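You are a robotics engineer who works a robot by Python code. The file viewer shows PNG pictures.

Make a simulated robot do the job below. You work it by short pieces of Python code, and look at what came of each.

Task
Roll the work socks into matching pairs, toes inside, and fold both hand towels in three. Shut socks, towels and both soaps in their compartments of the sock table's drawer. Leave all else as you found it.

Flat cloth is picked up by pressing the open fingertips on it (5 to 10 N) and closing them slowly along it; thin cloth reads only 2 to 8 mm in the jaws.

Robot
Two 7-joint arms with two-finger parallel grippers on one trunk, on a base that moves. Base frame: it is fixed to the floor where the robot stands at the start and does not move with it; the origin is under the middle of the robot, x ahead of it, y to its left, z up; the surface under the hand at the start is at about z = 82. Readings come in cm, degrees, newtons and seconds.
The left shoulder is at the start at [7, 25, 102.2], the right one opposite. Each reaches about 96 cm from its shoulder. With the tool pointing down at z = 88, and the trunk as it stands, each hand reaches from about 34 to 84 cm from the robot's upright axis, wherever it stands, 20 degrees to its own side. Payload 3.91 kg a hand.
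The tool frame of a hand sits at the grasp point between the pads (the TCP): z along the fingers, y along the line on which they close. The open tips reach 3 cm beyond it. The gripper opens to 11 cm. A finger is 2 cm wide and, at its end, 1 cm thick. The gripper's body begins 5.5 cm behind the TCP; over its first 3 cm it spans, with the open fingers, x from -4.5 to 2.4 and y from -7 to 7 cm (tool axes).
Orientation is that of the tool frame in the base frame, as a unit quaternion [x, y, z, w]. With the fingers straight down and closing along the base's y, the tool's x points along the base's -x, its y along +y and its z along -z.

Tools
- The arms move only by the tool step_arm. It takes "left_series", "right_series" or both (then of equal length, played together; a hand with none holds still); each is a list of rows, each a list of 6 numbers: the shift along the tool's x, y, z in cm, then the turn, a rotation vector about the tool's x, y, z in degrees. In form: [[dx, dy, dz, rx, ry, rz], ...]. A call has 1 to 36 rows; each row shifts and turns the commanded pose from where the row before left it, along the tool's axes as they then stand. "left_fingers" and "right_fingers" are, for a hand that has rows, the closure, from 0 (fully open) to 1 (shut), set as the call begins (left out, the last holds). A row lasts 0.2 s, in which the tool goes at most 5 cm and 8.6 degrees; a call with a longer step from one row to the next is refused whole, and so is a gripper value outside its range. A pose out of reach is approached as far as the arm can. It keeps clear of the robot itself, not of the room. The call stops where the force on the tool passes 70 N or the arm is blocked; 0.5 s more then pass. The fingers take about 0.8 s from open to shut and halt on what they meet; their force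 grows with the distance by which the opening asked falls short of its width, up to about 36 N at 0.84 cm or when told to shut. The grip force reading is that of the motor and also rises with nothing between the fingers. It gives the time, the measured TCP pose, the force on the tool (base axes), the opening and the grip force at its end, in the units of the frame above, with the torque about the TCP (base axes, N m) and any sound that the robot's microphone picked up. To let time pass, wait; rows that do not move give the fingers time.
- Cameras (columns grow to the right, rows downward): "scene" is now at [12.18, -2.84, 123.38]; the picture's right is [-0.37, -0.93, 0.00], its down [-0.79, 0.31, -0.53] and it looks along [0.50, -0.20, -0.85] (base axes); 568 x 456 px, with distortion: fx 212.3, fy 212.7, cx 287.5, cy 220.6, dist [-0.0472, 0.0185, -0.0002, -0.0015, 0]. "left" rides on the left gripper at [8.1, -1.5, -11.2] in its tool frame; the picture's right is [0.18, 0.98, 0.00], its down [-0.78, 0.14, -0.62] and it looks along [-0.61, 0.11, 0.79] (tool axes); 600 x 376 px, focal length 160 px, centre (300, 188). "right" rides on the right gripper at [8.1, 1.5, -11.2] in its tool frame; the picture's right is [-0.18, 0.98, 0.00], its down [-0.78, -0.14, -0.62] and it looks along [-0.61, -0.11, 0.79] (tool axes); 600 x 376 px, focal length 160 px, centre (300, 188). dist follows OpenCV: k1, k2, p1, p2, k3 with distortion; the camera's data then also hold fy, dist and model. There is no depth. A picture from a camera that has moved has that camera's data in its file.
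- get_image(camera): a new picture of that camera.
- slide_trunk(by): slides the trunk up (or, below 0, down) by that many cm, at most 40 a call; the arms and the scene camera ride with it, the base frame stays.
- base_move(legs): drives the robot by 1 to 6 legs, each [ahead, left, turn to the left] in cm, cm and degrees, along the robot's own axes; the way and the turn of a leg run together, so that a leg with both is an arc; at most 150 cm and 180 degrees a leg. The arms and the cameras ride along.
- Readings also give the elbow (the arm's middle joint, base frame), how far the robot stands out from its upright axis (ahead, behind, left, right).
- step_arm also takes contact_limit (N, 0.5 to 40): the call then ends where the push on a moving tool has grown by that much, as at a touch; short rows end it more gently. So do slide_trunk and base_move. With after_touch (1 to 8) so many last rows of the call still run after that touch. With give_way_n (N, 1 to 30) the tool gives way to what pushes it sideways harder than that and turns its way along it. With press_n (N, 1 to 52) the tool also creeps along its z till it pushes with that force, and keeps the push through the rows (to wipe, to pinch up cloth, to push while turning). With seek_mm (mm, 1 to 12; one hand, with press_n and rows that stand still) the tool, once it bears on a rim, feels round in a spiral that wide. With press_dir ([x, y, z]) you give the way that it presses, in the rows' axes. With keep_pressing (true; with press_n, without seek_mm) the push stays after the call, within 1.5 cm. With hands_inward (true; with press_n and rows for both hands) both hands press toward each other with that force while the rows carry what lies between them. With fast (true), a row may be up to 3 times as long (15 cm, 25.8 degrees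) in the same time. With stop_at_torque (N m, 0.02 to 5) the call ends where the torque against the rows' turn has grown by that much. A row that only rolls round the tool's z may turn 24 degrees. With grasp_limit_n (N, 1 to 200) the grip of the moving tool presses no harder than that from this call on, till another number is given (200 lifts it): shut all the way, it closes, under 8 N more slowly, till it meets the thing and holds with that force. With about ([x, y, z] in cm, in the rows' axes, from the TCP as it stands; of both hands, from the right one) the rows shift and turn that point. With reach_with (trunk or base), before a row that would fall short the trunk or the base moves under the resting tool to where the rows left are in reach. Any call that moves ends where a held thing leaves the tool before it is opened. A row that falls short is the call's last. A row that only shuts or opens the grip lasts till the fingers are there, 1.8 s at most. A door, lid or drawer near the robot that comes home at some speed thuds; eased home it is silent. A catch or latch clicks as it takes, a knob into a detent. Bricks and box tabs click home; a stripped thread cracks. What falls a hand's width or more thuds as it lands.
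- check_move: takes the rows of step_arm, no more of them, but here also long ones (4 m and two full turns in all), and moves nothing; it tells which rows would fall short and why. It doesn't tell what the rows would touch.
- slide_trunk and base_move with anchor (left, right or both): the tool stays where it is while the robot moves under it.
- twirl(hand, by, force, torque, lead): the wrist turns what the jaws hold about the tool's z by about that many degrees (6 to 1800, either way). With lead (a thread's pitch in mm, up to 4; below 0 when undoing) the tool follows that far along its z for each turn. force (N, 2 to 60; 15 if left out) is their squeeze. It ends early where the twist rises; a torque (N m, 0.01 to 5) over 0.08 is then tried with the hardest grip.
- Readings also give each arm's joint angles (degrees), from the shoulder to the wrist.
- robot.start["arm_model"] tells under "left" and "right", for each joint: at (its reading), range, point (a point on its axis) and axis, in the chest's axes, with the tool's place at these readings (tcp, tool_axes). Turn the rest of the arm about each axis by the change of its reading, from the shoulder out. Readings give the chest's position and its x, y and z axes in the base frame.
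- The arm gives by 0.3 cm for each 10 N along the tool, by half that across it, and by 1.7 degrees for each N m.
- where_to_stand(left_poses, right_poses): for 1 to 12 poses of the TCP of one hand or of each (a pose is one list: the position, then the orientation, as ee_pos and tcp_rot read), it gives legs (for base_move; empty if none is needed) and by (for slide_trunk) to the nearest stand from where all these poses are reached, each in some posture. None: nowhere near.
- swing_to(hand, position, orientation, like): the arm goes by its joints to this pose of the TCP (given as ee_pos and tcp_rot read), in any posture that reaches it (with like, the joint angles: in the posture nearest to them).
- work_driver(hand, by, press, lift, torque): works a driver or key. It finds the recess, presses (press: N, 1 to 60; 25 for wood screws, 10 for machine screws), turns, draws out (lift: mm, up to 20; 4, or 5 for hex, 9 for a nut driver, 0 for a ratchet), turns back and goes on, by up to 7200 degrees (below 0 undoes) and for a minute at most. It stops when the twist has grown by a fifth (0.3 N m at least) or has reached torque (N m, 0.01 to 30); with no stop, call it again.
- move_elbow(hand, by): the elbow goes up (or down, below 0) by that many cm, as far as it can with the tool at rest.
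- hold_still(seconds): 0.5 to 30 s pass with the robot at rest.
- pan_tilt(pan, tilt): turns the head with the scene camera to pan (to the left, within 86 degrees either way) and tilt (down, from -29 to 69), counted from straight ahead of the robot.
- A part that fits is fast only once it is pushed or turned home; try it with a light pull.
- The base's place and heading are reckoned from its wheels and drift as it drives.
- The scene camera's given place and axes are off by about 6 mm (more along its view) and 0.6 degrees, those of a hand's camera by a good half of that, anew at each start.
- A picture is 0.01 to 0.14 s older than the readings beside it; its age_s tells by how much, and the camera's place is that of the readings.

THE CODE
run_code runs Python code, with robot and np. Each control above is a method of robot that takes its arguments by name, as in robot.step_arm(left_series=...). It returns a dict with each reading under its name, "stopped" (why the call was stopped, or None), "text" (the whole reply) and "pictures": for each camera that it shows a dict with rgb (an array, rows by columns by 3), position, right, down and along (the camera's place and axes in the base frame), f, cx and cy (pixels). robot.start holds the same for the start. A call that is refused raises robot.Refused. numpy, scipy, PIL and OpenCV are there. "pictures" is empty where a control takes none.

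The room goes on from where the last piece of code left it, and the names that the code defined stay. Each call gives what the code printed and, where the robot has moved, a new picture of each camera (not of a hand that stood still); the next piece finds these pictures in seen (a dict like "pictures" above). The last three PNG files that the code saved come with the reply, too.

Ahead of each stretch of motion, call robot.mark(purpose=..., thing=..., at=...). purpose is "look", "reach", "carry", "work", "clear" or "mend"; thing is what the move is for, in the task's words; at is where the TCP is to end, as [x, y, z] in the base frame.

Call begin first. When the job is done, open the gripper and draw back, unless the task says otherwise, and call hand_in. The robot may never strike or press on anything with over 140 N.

Request:
begin()

```text
The code runs in /workdir/runs/start0.
t: 0.0
left_ee_pos: [50.13, 0.19, 87.88]
left_tcp_rot: [0.002, 1.0, -0.001, 0.002]
left_ft_force: [0.0, 0.0, 0.0]
left_torque: [0.0, 0.0, 0.0]
left_width: 11.0
left_gripper_force: 0.1
left_joint angles: [91.0, 20.2, -83.8, 106.1, 92.4, -95.8, 85.9]
left_elbow: [45.18, 36.88, 103.09]
right_ee_pos: [43.83, -37.88, 90.53]
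right_tcp_rot: [0.003, 1.0, 0.002, 0.004]
right_ft_force: [0.0, 0.0, 0.0]
right_torque: [0.0, 0.0, 0.0]
right_width: 11.0
right_gripper_force: 0.0
right_joint angles: [98.5, 77.6, -86.4, 125.0, -82.0, 98.2, -131.7]
right_elbow: [17.4, -63.59, 103.9]
trunk travel left (down, up): [-45.7, 48.3]
robot x, y, heading: [-0.26, 0.33, -0.0]
stands out: [55.0, 29.0, 43.0, 71.0]
chest position: [0.37, -0.14, 102.14]
chest axes: [[1.0, 0.0, -0.0034], [0.0, 1.0, 0.0014], [0.0034, -0.0014, 1.0]]
head pan, tilt: [-21.5, 57.5]
at 0 s; pictures: scene, right, left
```

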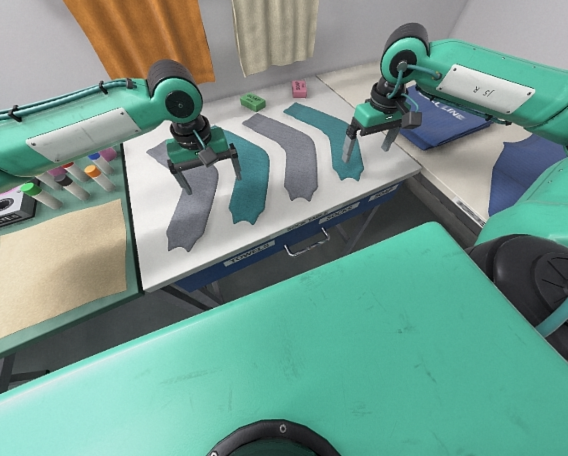

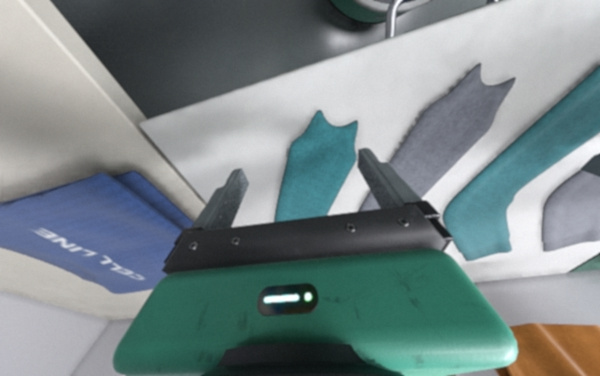

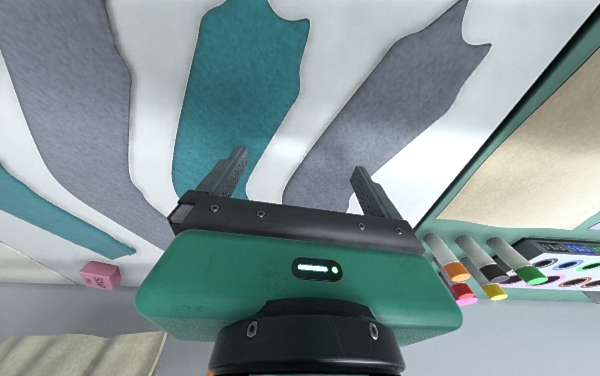

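```python
import numpy as np, cv2, json
from PIL import Image
print(robot.start.keys())
for k,v in robot.start.items():
    if k not in('pictures','text'): print(k, v)
for k,p in robot.start['pictures'].items():
    print(k,{a:b for a,b in p.items() if a!='rgb'})
def up(img,name,s=3,box=None):
    im=Image.fromarray(np.asarray(img).astype(np.uint8))
    if box: im=im.crop(box)
    im=im.resize((int(im.width*s),int(im.height*s)),Image.BICUBIC); im.save(name)
up(robot.start['pictures']['scene']['rgb'],'s.png',3)
print([m for m in dir(robot) if not m.startswith('_')])
```

```text
dict_keys(['stopped', 'text', 't', 'left_ee_pos', 'left_tcp_rot', 'left_ft_force', 'left_torque', 'left_width', 'left_gripper_force', 'left_joint angles', 'left_elbow', 'right_ee_pos', 'right_tcp_rot', 'right_ft_force', 'right_torque', 'right_width', 'right_gripper_force', 'right_joint angles', 'right_elbow', 'trunk travel left (down, up)', 'robot x, y, heading', 'stands out', 'chest position', 'chest axes', 'head pan, tilt', 'pictures', 'arm_model'])
stopped None
t 0.0
left_ee_pos [50.13, 0.19, 87.88]
left_tcp_rot [0.002, 1.0, -0.001, 0.002]
left_ft_force [0.0, 0.0, 0.0]
left_torque [0.0, 0.0, 0.0]
left_width 11.0
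left_gripper_force 0.1
left_joint angles [91.0, 20.2, -83.8, 106.1, 92.4, -95.8, 85.9]
left_elbow [45.18, 36.88, 103.09]
right_ee_pos [43.83, -37.88, 90.53]
right_tcp_rot [0.003, 1.0, 0.002, 0.004]
right_ft_force [0.0, 0.0, 0.0]
right_torque [0.0, 0.0, 0.0]
right_width 11.0
right_gripper_force 0.0
right_joint angles [98.5, 77.6, -86.4, 125.0, -82.0, 98.2, -131.7]
right_elbow [17.4, -63.59, 103.9]
trunk travel left (down, up) [-45.7, 48.3]
robot x, y, heading [-0.26, 0.33, -0.0]
stands out [55.0, 29.0, 43.0, 71.0]
chest position [0.37, -0.14, 102.14]
chest axes [[1.0, 0.0, -0.0034], [0.0, 1.0, 0.0014], [0.0034, -0.0014, 1.0]]
head pan, tilt [-21.5, 57.5]
arm_model {'left': {'at': [91.01, 20.18, -83.77, 106.13, 92.35, -95.84, 85.9], 'range': [[-66.0, 170.0], [-23.0, 147.0], [-147.0, 147.0], [2.0, 144.0], [-164.0, 164.0], [-115.0, 115.0], [-172.0, 172.0]], 'point': [[6.65, 17.58, 0.03], [6.65, 25.14, 0.02], [17.91, 29.28, 0.25], [44.87, 37.07, 1.03], [47.65, 25.47, 2.4], [49.32, 0.51, 5.09], [49.38, 0.49, -0.41]], 'axis': [[0.0, -1.0, 0.0014], [-0.021, 0.0014, 0.9998], [-0.9384, -0.345, -0.0193], [0.0583, -0.1033, -0.9929], [-0.0665, 0.992, -0.1071], [-0.9976, -0.068, -0.0102], [-0.0105, 0.0046, 0.9999]], 'slides': [False, False, False, False, False, False, False], 'tcp': [49.52, 0.43, -13.91], 'tool_axes': [[-0.9999, 0.0035, -0.0105], [0.0036, 1.0, -0.0046], [0.0105, -0.0046, -0.9999]]}, 'right': {'at': [98.5, 77.59, -86.36, 124.98, -82.04, 98.2, -131.71], 'range': [[-66.0, 170.0], [-23.0, 147.0], [-147.0, 147.0], [2.0, 144.0], [-164.0, 164.0], [-115.0, 115.0], [-172.0, 172.0]], 'point': [[6.65, -17.3, 0.08], [6.65, -24.86, 0.09], [9.2, -36.58, 0.5], [17.05, -63.49, 1.87], [26.31, -56.13, 3.97], [42.91, -37.62, 7.8], [42.99, -37.62, 2.3]], 'axis': [[0.0, -1.0, 0.0014], [0.1513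, -0.0014, -0.9885], [0.2125, -0.9766, 0.0339], [-0.2122, -0.0123, 0.9772], [0.6598, 0.7358, 0.1525], [-0.7433, 0.6688, -0.0113], [0.015, -0.0002, -0.9999]], 'slides': [False, False, False, False, False, False, False], 'tcp': [43.19, -37.62, -11.19], 'tool_axes': [[-0.9999, 0.0047, -0.015], [0.0047, 1.0, -0.0001], [0.015, -0.0002, -0.9999]]}}
scene {'position': array([ 12.18,  -2.84, 123.38]), 'right': array([-0.3671, -0.9302,  0.    ]), 'down': array([-0.7861,  0.3103, -0.5345]), 'along': array([ 0.4972, -0.1962, -0.8452]), 'f': 212.3, 'cx': 287.5, 'cy': 220.6, 'fy': 212.7, 'dist': array([-0.0472,  0.0185, -0.0002, -0.0015,  0.    ]), 'model': 'radial', 'age_s': 0.034}
right {'position': array([ 35.62, -36.33, 101.66]), 'right': array([0.1827, 0.9831, 0.0049]), 'down': array([ 0.77  , -0.1462,  0.621 ]), 'along': array([ 0.6113, -0.1097, -0.7837]), 'f': 159.5, 'cx': 300.0, 'cy': 188.0, 'age_s': 0.019}
left {'position': array([42.03, -1.32, 98.98]), 'right': array([-0.1749,  0.9846, -0.0015]), 'down': array([0.7738, 0.1384, 0.6182]), 'along': array([ 0.6088,  0.1071, -0.786 ]), 'f': 159.5, 'cx': 300.0, 'cy': 188.0, 'age_s': 0.039}
['Refused', 'start']
at 0 s; pictures: s.png
```

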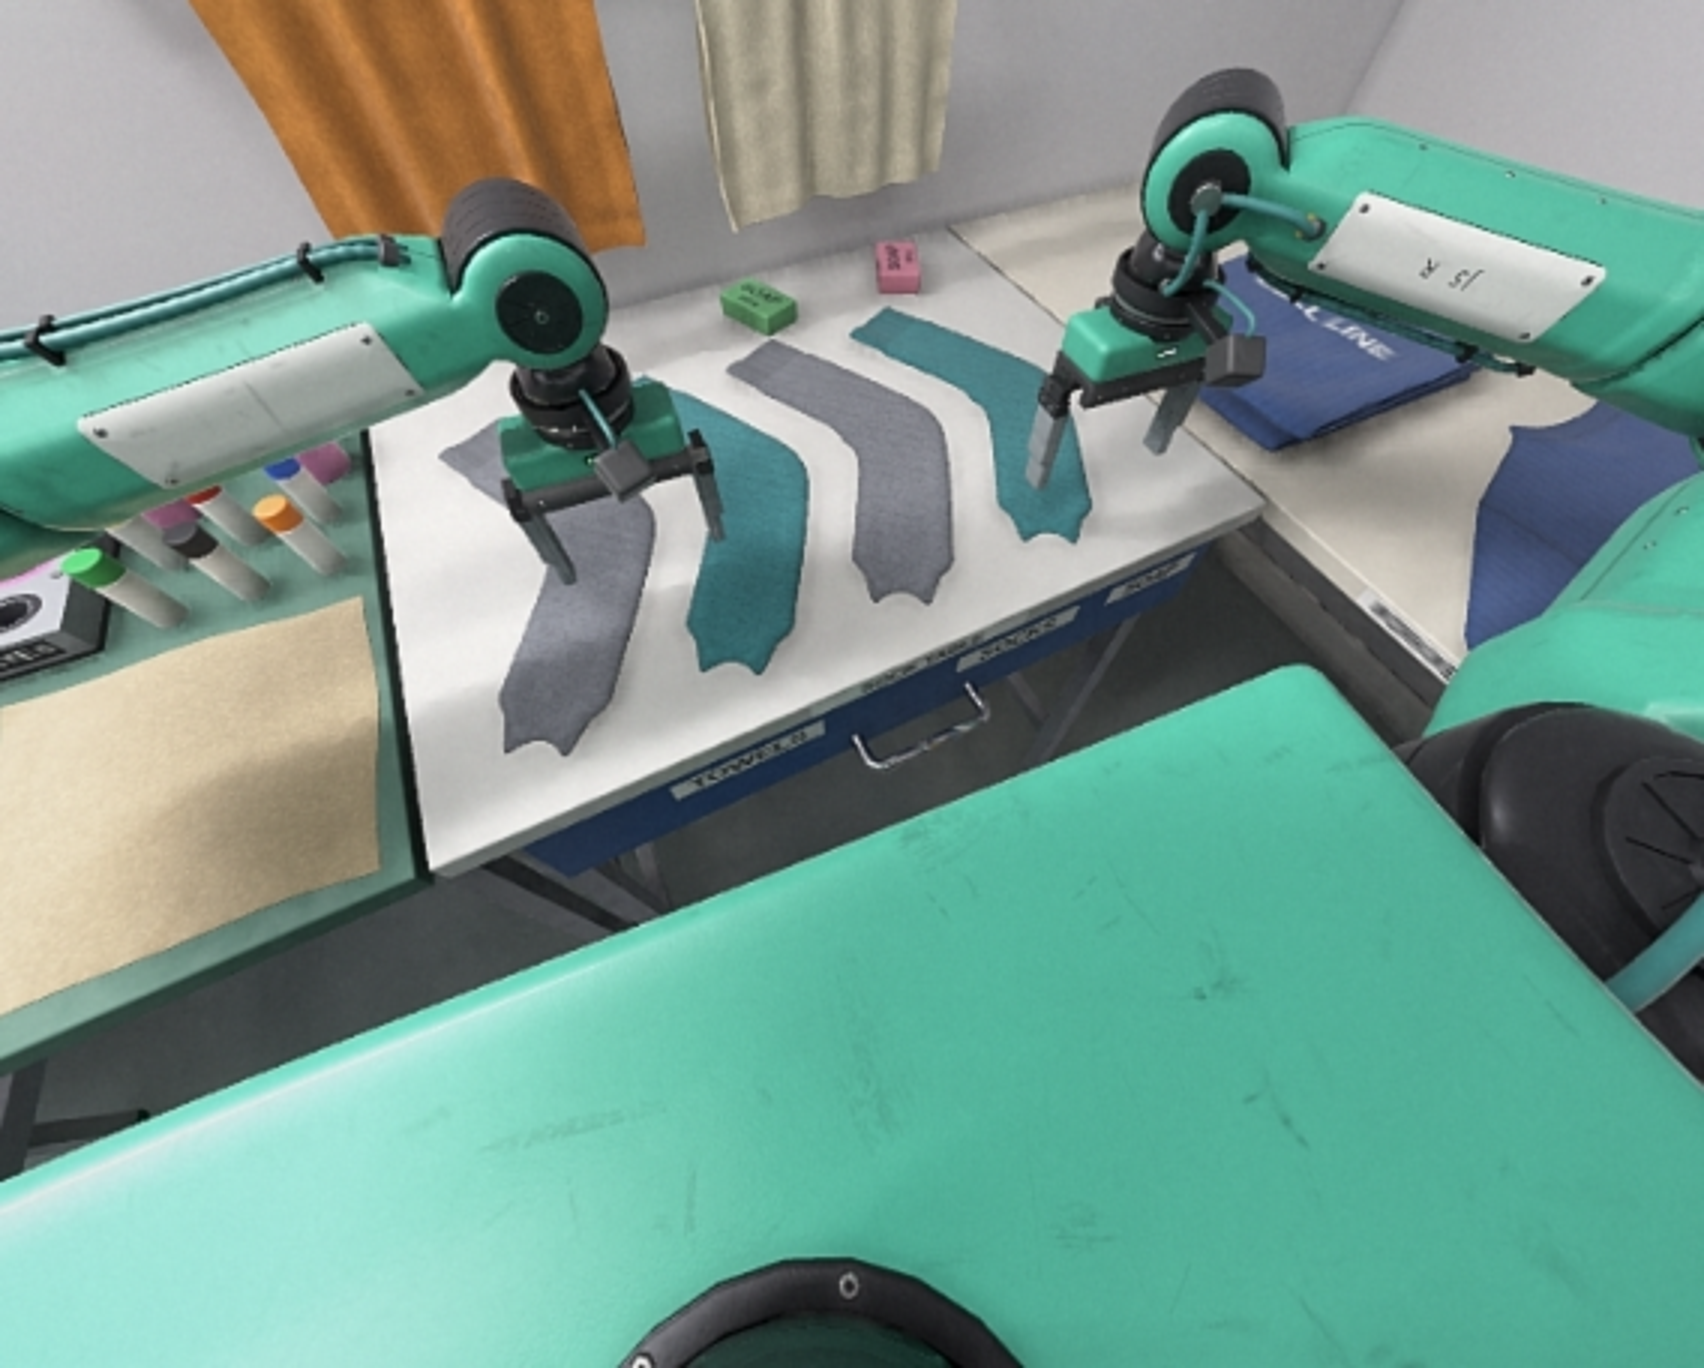

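```python
from scipy.spatial.transform import Rotation as Rot, Slerp
def camK(p):
    K=np.array([[p['f'],0,p['cx']],[0,p.get('fy',p['f']),p['cy']],[0,0,1.]])
    d=np.array(p.get('dist',np.zeros(5)),float)
    R=np.array([p['right'],p['down'],p['along']],float)
    return K,d,R,np.array(p['position'],float)
def proj(p,P):
    K,d,R,c=camK(p); P=np.asarray(P,float); sh=P.shape[:-1]
    Q=(P.reshape(-1,3)-c)@R.T
    z=Q[:,2]; x=Q[:,0]/z; y=Q[:,1]/z; r2=x*x+y*y
    f=1+d[0]*r2+d[1]*r2**2+d[4]*r2**3
    xd=x*f+2*d[2]*x*y+d[3]*(r2+2*x*x); yd=y*f+d[2]*(r2+2*y*y)+2*d[3]*x*y
    uv=np.stack([K[0,0]*xd+K[0,2],K[1,1]*yd+K[1,2]],1); uv[z<=0.1]=-1e4
    return uv.reshape(*sh,2)
def ray(p,u,v):
    K,d,R,c=camK(p)
    n=cv2.undistortPointsIter(np.array([[[u,v]]],float),K,d,None,None,(3,100,1e-9))[0,0]
    r=R.T@np.array([n[0],n[1],1]); return c,r/np.linalg.norm(r)
def bp(p,u,v,z=82,ax=2):
    c,r=ray(p,u,v); return c+r*(z-c[ax])/r[ax]
def tri(*obs):
    A=np.zeros((3,3));b=np.zeros(3);rs=[]
    for p,u,v in obs:
        c,r=ray(p,u,v);M=np.eye(3)-np.outer(r,r);A+=M;b+=M@c;rs.append((c,M))
    X=np.linalg.solve(A,b); return X,[round(float(np.linalg.norm(M@(X-c))),2) for c,M in rs]
def ortho(p,z=82,xr=(20,90),yr=(-60,30),s=12,name=None,grid=5):
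    xs=np.arange(xr[1],xr[0],-1/s); ys=np.arange(yr[1],yr[0],-1/s)
    X,Y=np.meshgrid(xs,ys,indexing='ij')
    uv=proj(p,np.stack([X,Y,np.full_like(X,z)],-1)).astype(np.float32)
    im=cv2.remap(np.ascontiguousarray(p['rgb']).astype(np.uint8),uv[...,0],uv[...,1],cv2.INTER_CUBIC)
    if grid:
        ov=im.copy()
        for x in range(int(np.ceil(xr[0]/grid))*grid,int(xr[1])+1,grid):
            r=int(round((xr[1]-x)*s)); cv2.line(ov,(0,r),(im.shape[1],r),(255,255,0),1); cv2.putText(im,str(x),(2,r-2),0,0.45,(255,0,0),1);cv2.putText(ov,str(x),(2,r-2),0,0.45,(255,0,0),1)
        for y in range(int(np.ceil(yr[0]/grid))*grid,int(yr[1])+1,grid):
            c=int(round((yr[1]-y)*s)); cv2.line(ov,(c,0),(c,im.shape[0]),(255,255,0),1); cv2.putText(im,str(y),(c+2,12),0,0.45,(255,0,0),1);cv2.putText(ov,str(y),(c+2,12),0,0.45,(255,0,0),1)
        im=cv2.addWeighted(im,0.65,ov,0.35,0)
    if name: Image.fromarray(im).save(name)
    return im
S0=robot.start['pictures']
ortho(S0['scene'],82,(20,95),(-65,30),13,'o1.png')
ortho(S0['left'],82,(20,95),(-65,30),13,'o2.png')
ortho(S0['right'],82,(20,95),(-65,30),13,'o3.png');
```

```text
at 0 s; pictures: o1.png, o2.png, o3.png
```

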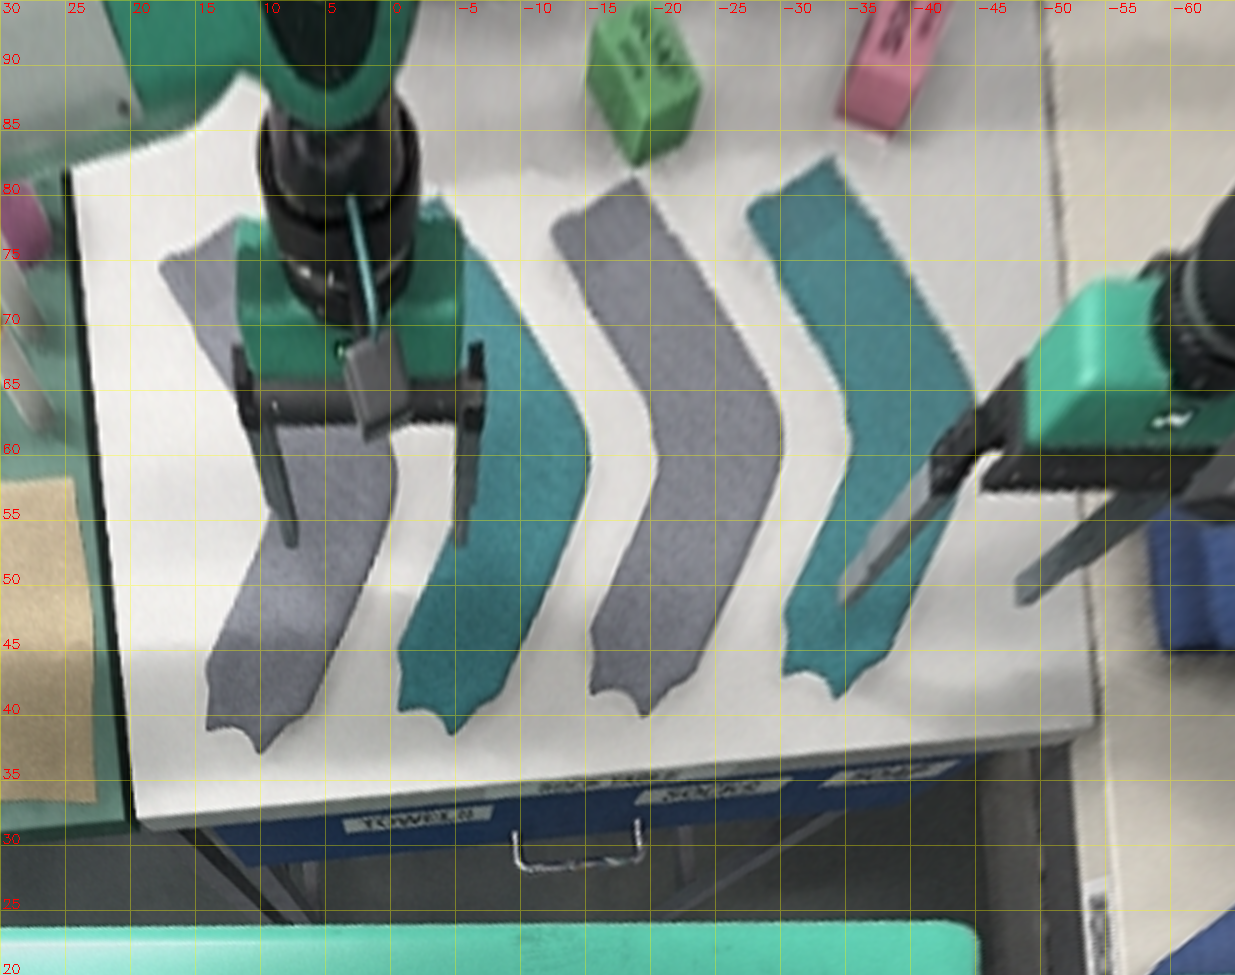

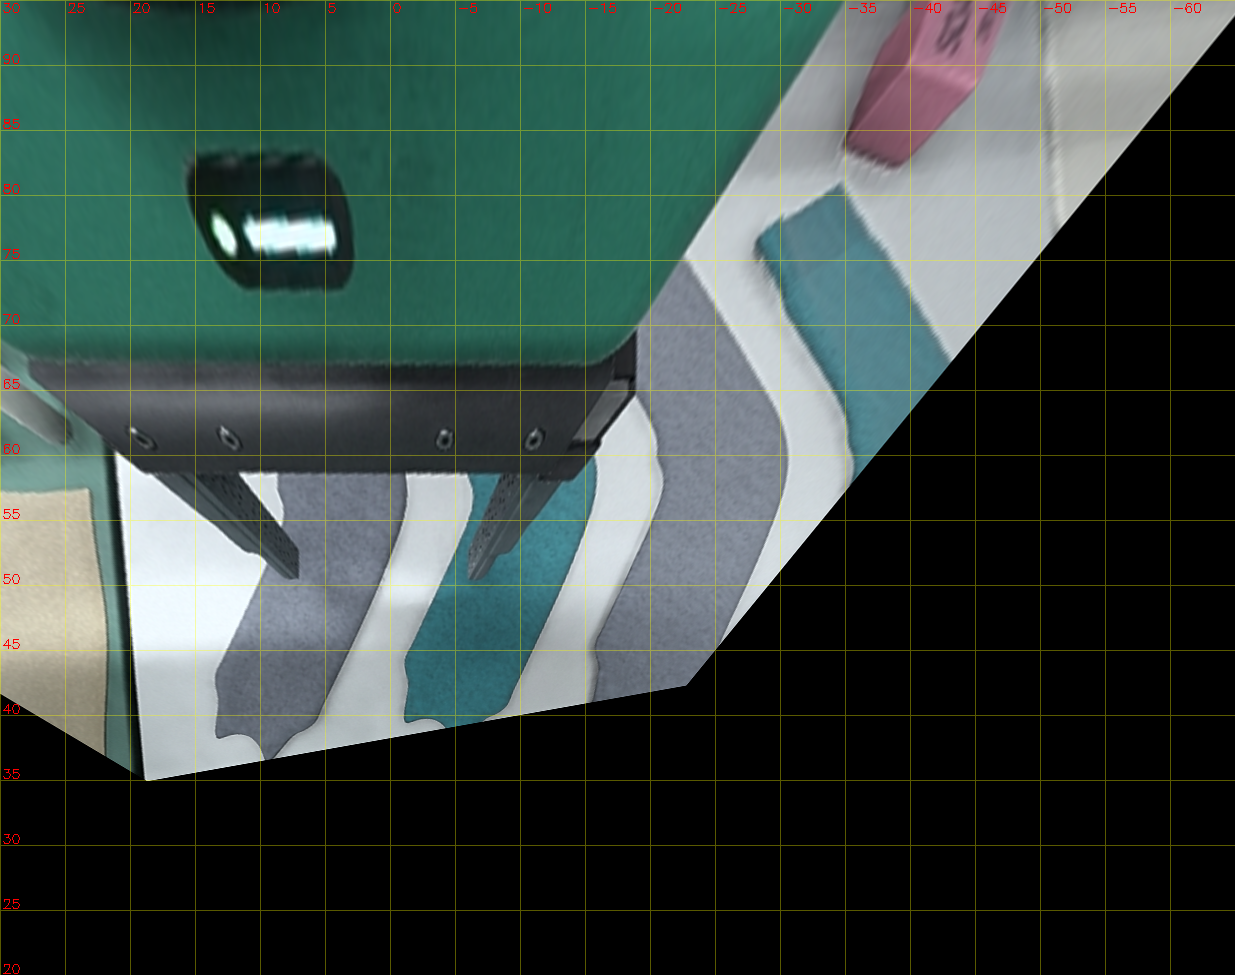

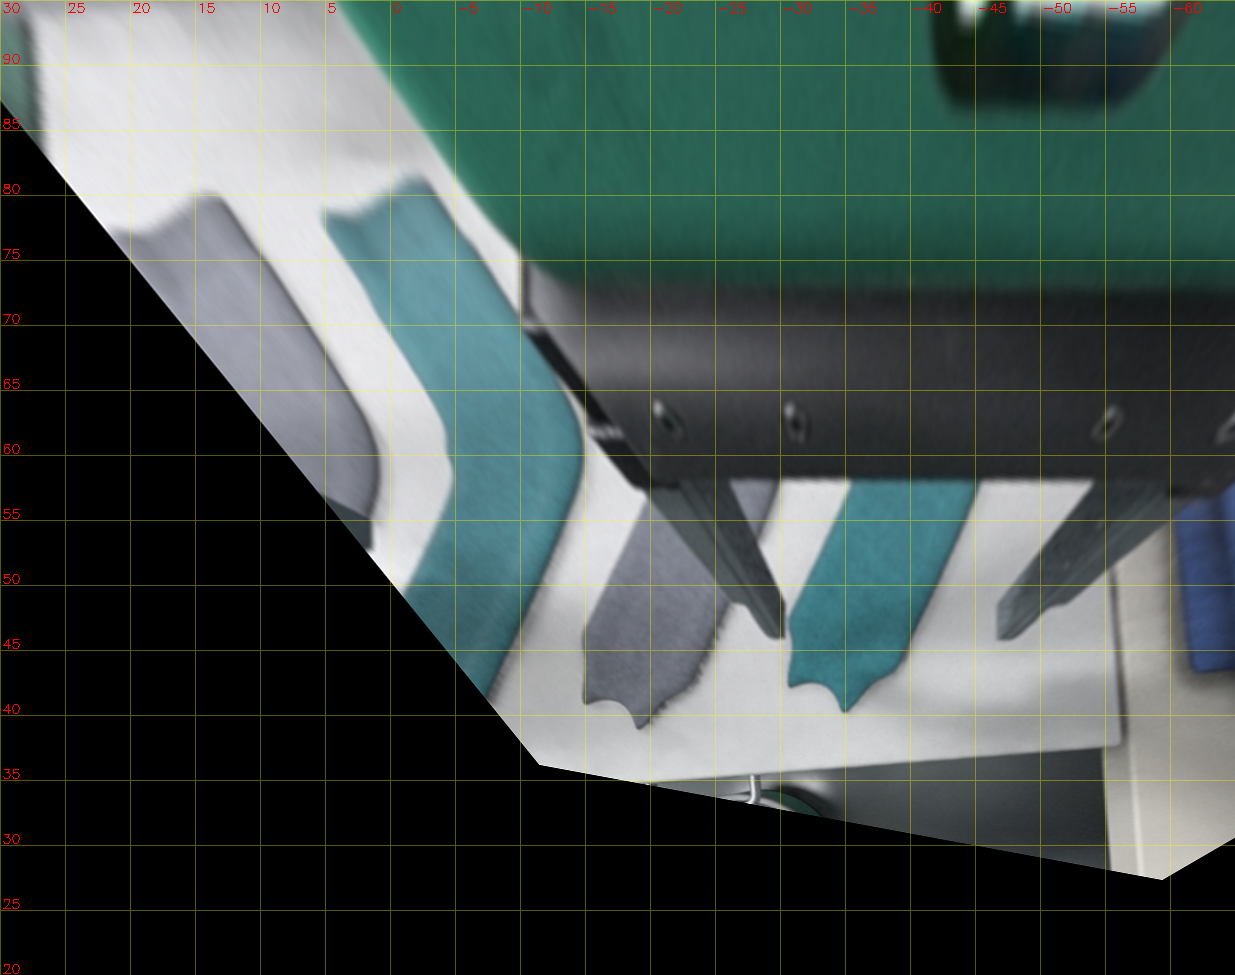

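```python
robot.mark(purpose="look",thing="hand towels",at=[50.1,0.2,87.9])
r=robot.pan_tilt(pan=-8,tilt=15)
print(r['text'])
P1=robot.get_image(camera='scene')['pictures']['scene']
up(P1['rgb'],'s.png',3)
```

```text
t: 1.5
left_ee_pos: [50.14, 0.14, 87.9]
left_tcp_rot: [0.002, 1.0, 0.0, 0.001]
left_ft_force: [-0.1, 0.1, -0.1]
left_torque: [0.0, -0.01, 0.0]
left_width: 11.0
left_gripper_force: 0.1
left_joint angles: [91.0, 20.1, -83.8, 106.0, 92.4, -95.9, 85.9]
left_elbow: [45.18, 36.88, 103.09]
right_ee_pos: [43.83, -37.93, 90.52]
right_tcp_rot: [0.003, 1.0, 0.002, 0.004]
right_ft_force: [0.1, 0.2, -0.1]
right_torque: [-0.02, 0.02, 0.0]
right_width: 11.0
right_gripper_force: 0.0
right_joint angles: [98.5, 77.7, -86.4, 124.9, -82.0, 98.2, -131.8]
right_elbow: [17.4, -63.59, 103.9]
trunk travel left (down, up): [-45.7, 48.3]
robot x, y, heading: [-0.26, 0.33, -0.0]
stands out: [55.0, 29.0, 43.0, 71.0]
chest position: [0.37, -0.14, 102.14]
chest axes: [[1.0, 0.0, -0.0035], [0.0, 1.0, 0.0014], [0.0035, -0.0014, 1.0]]
head pan, tilt: [-8.1, 14.9]
at 1 s; pictures: scene, s.png
```

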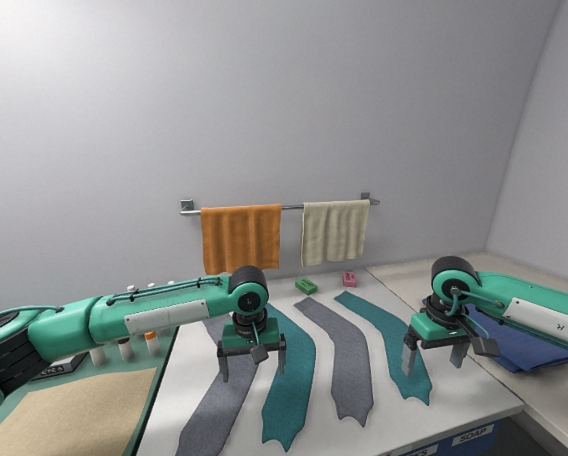

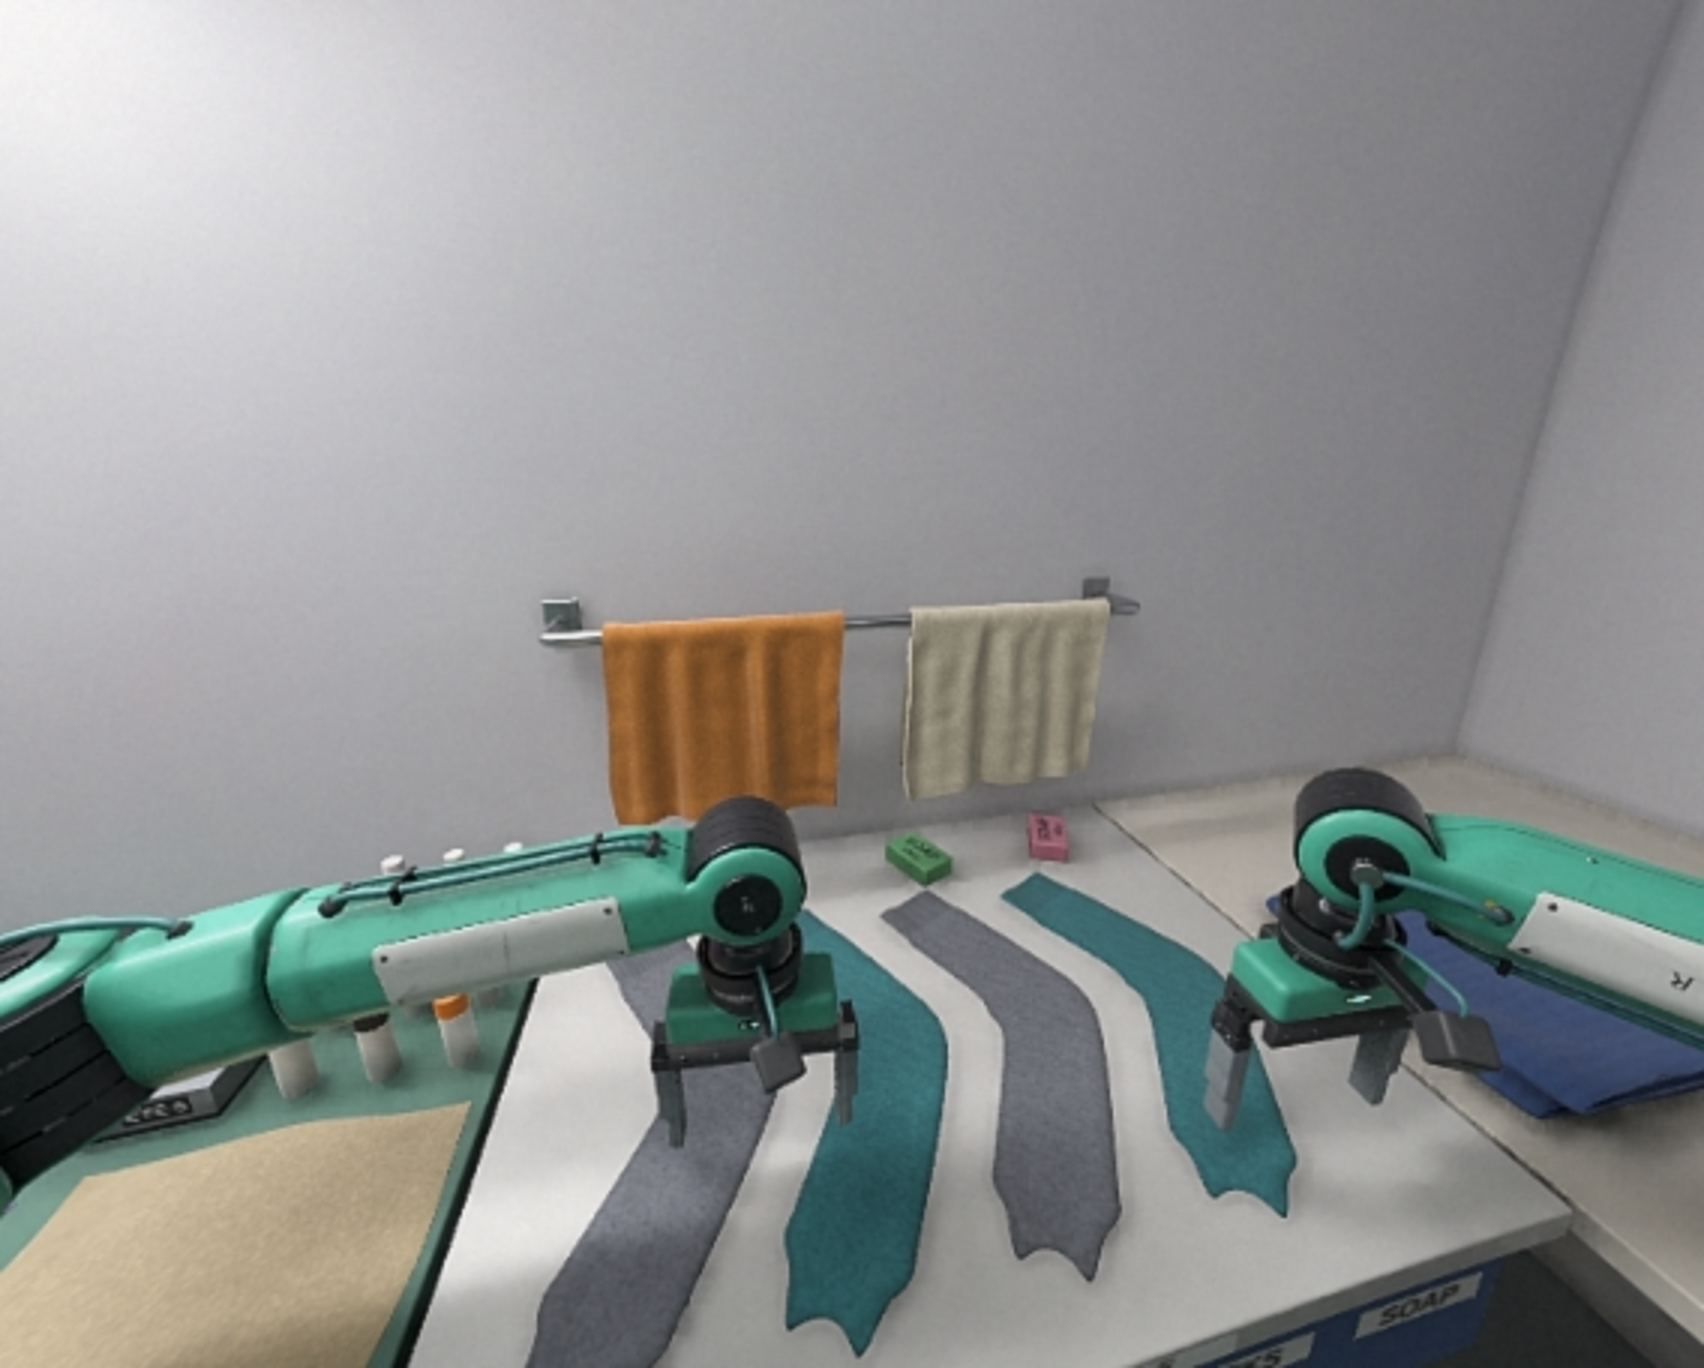

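```python
for n,(u,v) in dict(backR=(1095,805),corner=(1460,755),frontR=(1571,1211),back2=(810,840),left1=(538,978),left2=(412,1366)).items():
    print(n,bp(P1,u/3,v/3,82).round(1))
s=S0['scene']
for n,(u,v) in dict(backR=(948,227),frontR=(1268,503),frontL=(432,868),left1=(368,432),back2=(612,308)).items():
    print(n,bp(s,u/3,v/3,82).round(1))
print(P1['position'],s['position'])
up(S0['left']['rgb'],'l.png',3)
up(S0['right']['rgb'],'r.png',3)
up(P1['rgb'],'s.png',7,(170,180,400,310))
```

```text
backR [ 99.8 -50.8  82. ]
corner [ 107.2 -130.    82. ]
frontR [ 39.8 -54.8  82. ]
back2 [96.1 -5.5 82. ]
left1 [72.9 23.9 82. ]
left2 [42.4 20.5 82. ]
backR [ 98.9 -50.   82. ]
frontR [ 38.9 -54.2  82. ]
frontL [32.1 19.3 82. ]
left1 [81.  24.4 82. ]
back2 [94.9 -2.8 82. ]
[ 15.26  -1.57 130.05] [ 12.18  -2.84 123.38]
at 1 s; pictures: l.png, r.png, s.png
```

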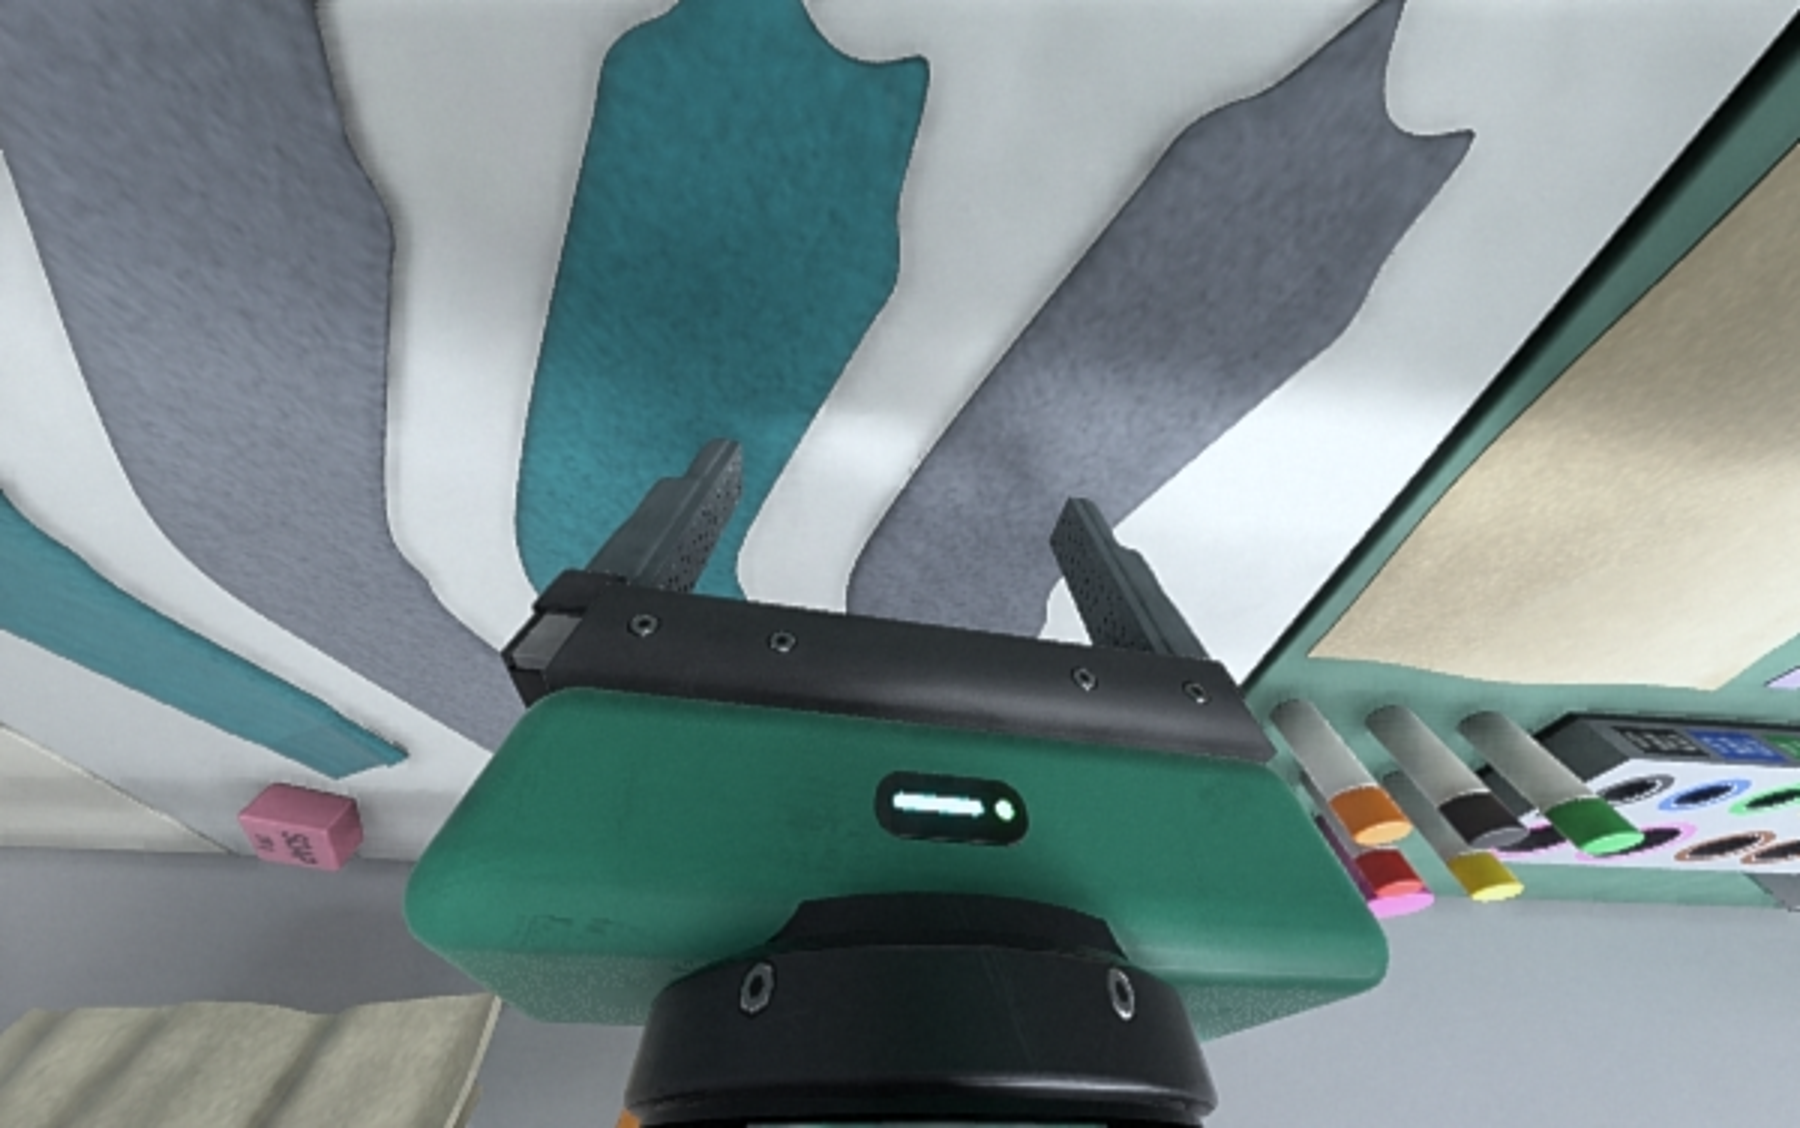

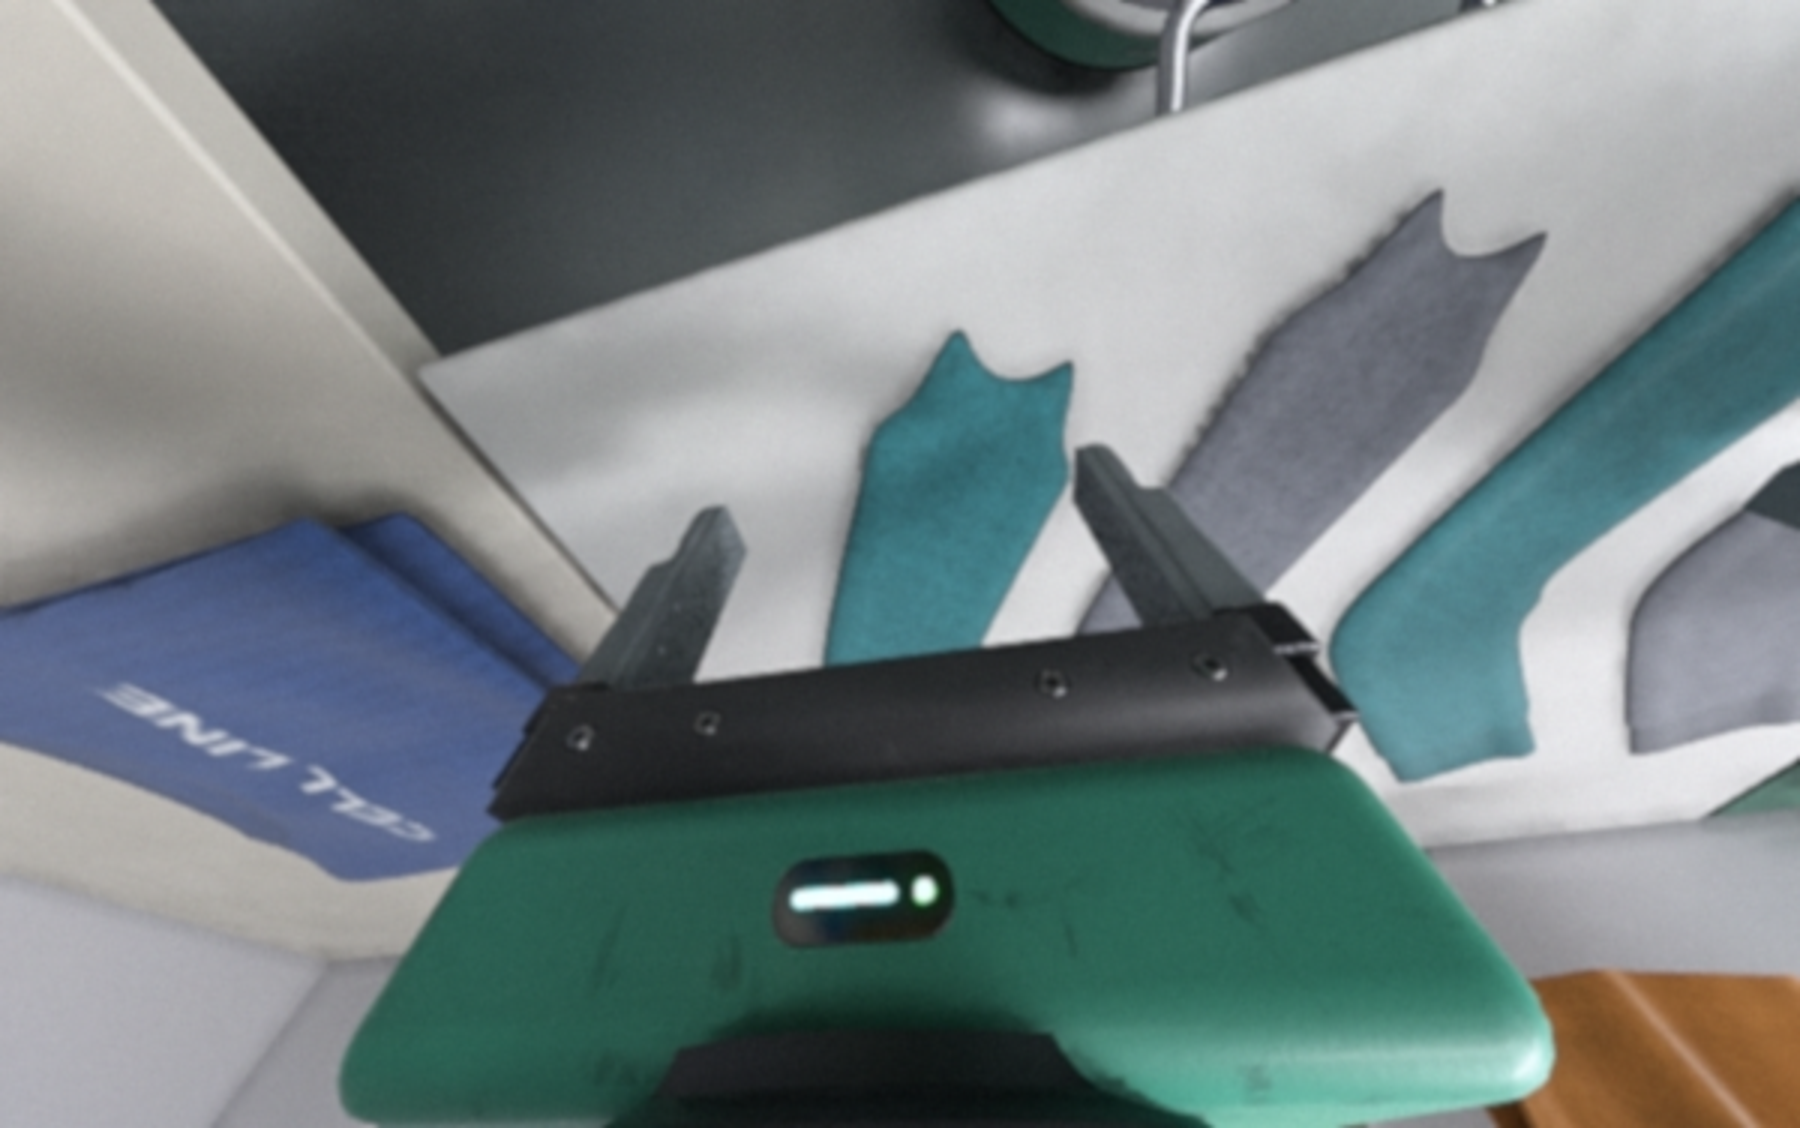

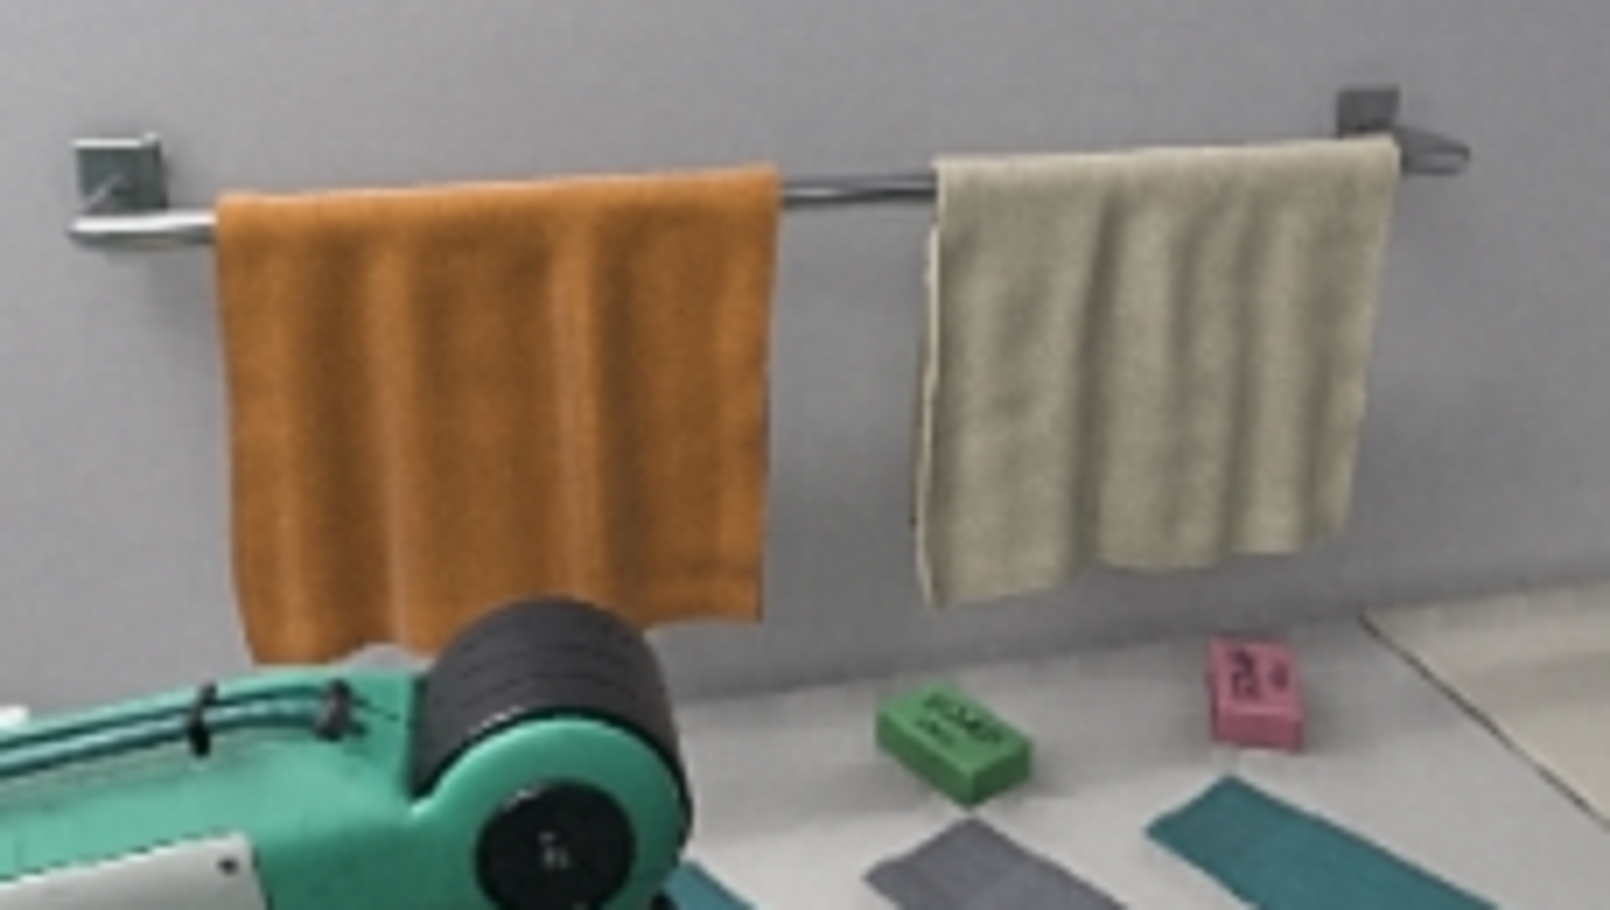

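```python
TA=np.radians(5.1); eu=np.array([np.cos(TA),np.sin(TA),0]); ev=np.array([-np.sin(TA),np.cos(TA),0]); ez=np.array([0,0,1.])
def onu(p,u,v,U):
    c,r=ray(p,u,v); return c+r*(U-c@eu)/(r@eu)
def T(P): P=np.asarray(P,float); return np.stack([P@eu,P@ev,P[...,2]],-1)
def B(u,v,z): return u*eu+v*ev+z*ez
c7=lambda a,b:(170+a/7-0.43,180+b/7-0.43)
print('corners',T([32.1,19.3,82]),T([38.9,-54.2,82]),T([98.9,-50,82]))
bl=onu(P1,*c7(117,176),94.1); br=onu(P1,*c7(1368,118),94.1); print(T(bl),T(br))
zl=bl[2]
print('rail ends',T(bp(P1,*c7(72,229),bl[2])),T(bp(P1,*c7(1465,155),br[2])))
for U in (84,86,88):
  print(U)
  for n,q in dict(railL=(72,229),railR=(1465,155),oTL=(217,198),oTR=(778,168),oBL=(252,662),oBR=(762,620),bTL=(935,158),bTR=(1396,138),bBL=(935,606),bBR=(1345,532)).items():
    print('  ',n,T(onu(P1,*c7(*q),U)).round(1))
X,e=tri((P1,*c7(935,606)),(S0['left'],497/3,996/3),(s,736/3,230/3)); print('beige BL',T(X),e)
X,e=tri((P1,*c7(762,620)),(s,645/3,245/3)); print('or BR',T(X),e)
X,e=tri((S0['right'],1160/3,5/3),(s,990/3,715/3)); print('handle R',T(X),e)
```

```text
corners [33.68857813 16.37008563 82.        ] [ 33.92792655 -57.44341389  82.        ] [ 94.06374653 -58.59369923  82.        ]
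[ 94.1         15.09459428 116.12996543] [ 94.1        -55.17506532 116.55456478]
rail ends [ 81.69640428  14.31739595 116.12996543] [ 81.58828213 -52.89691447 116.55456478]
84
   railL [ 84.   14.9 115.6]
   railR [ 84.  -54.7 116.1]
   oTL [ 84.    8.7 116.7]
   oTR [ 84.  -16.7 116.9]
   oBL [84.   9.5 93.9]
   oBR [ 84.  -15.6  93.2]
   bTL [ 84.  -24.6 117.1]
   bTR [ 84.  -50.3 117.2]
   bBL [ 84.  -25.1  92.9]
   bBR [ 84.  -49.6  94.5]
86
   railL [ 86.   15.4 115.2]
   railR [ 86.  -56.2 115.7]
   oTL [ 86.    9.1 116.3]
   oTR [ 86.  -17.1 116.6]
   oBL [86.   9.9 92.8]
   oBR [ 86.  -16.   92.1]
   bTL [ 86.  -25.2 116.7]
   bTR [ 86.  -51.7 116.8]
   bBL [ 86.  -25.7  91.8]
   bBR [ 86.  -50.9  93.5]
88
   railL [ 88.   15.9 114.8]
   railR [ 88.  -57.7 115.3]
   oTL [ 88.    9.4 116. ]
   oTR [ 88.  -17.5 116.2]
   oBL [88.  10.3 91.8]
   oBR [ 88.  -16.4  91. ]
   bTL [ 88.  -25.8 116.3]
   bTR [ 88.  -53.1 116.4]
   bBL [ 88.  -26.3  90.7]
   bBR [ 88.  -52.3  92.4]
beige BL [ 82.32539858 -25.0616775   92.83560798] [0.9, 1.0, 0.5]
or BR [ 91.1883549  -16.767388    89.28655225] [0.2, 0.2]
handle R [ 30.15075468 -26.78912928  71.52002966] [0.7, 0.7]
at 1 s; pictures: none, as the robot has not moved
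```

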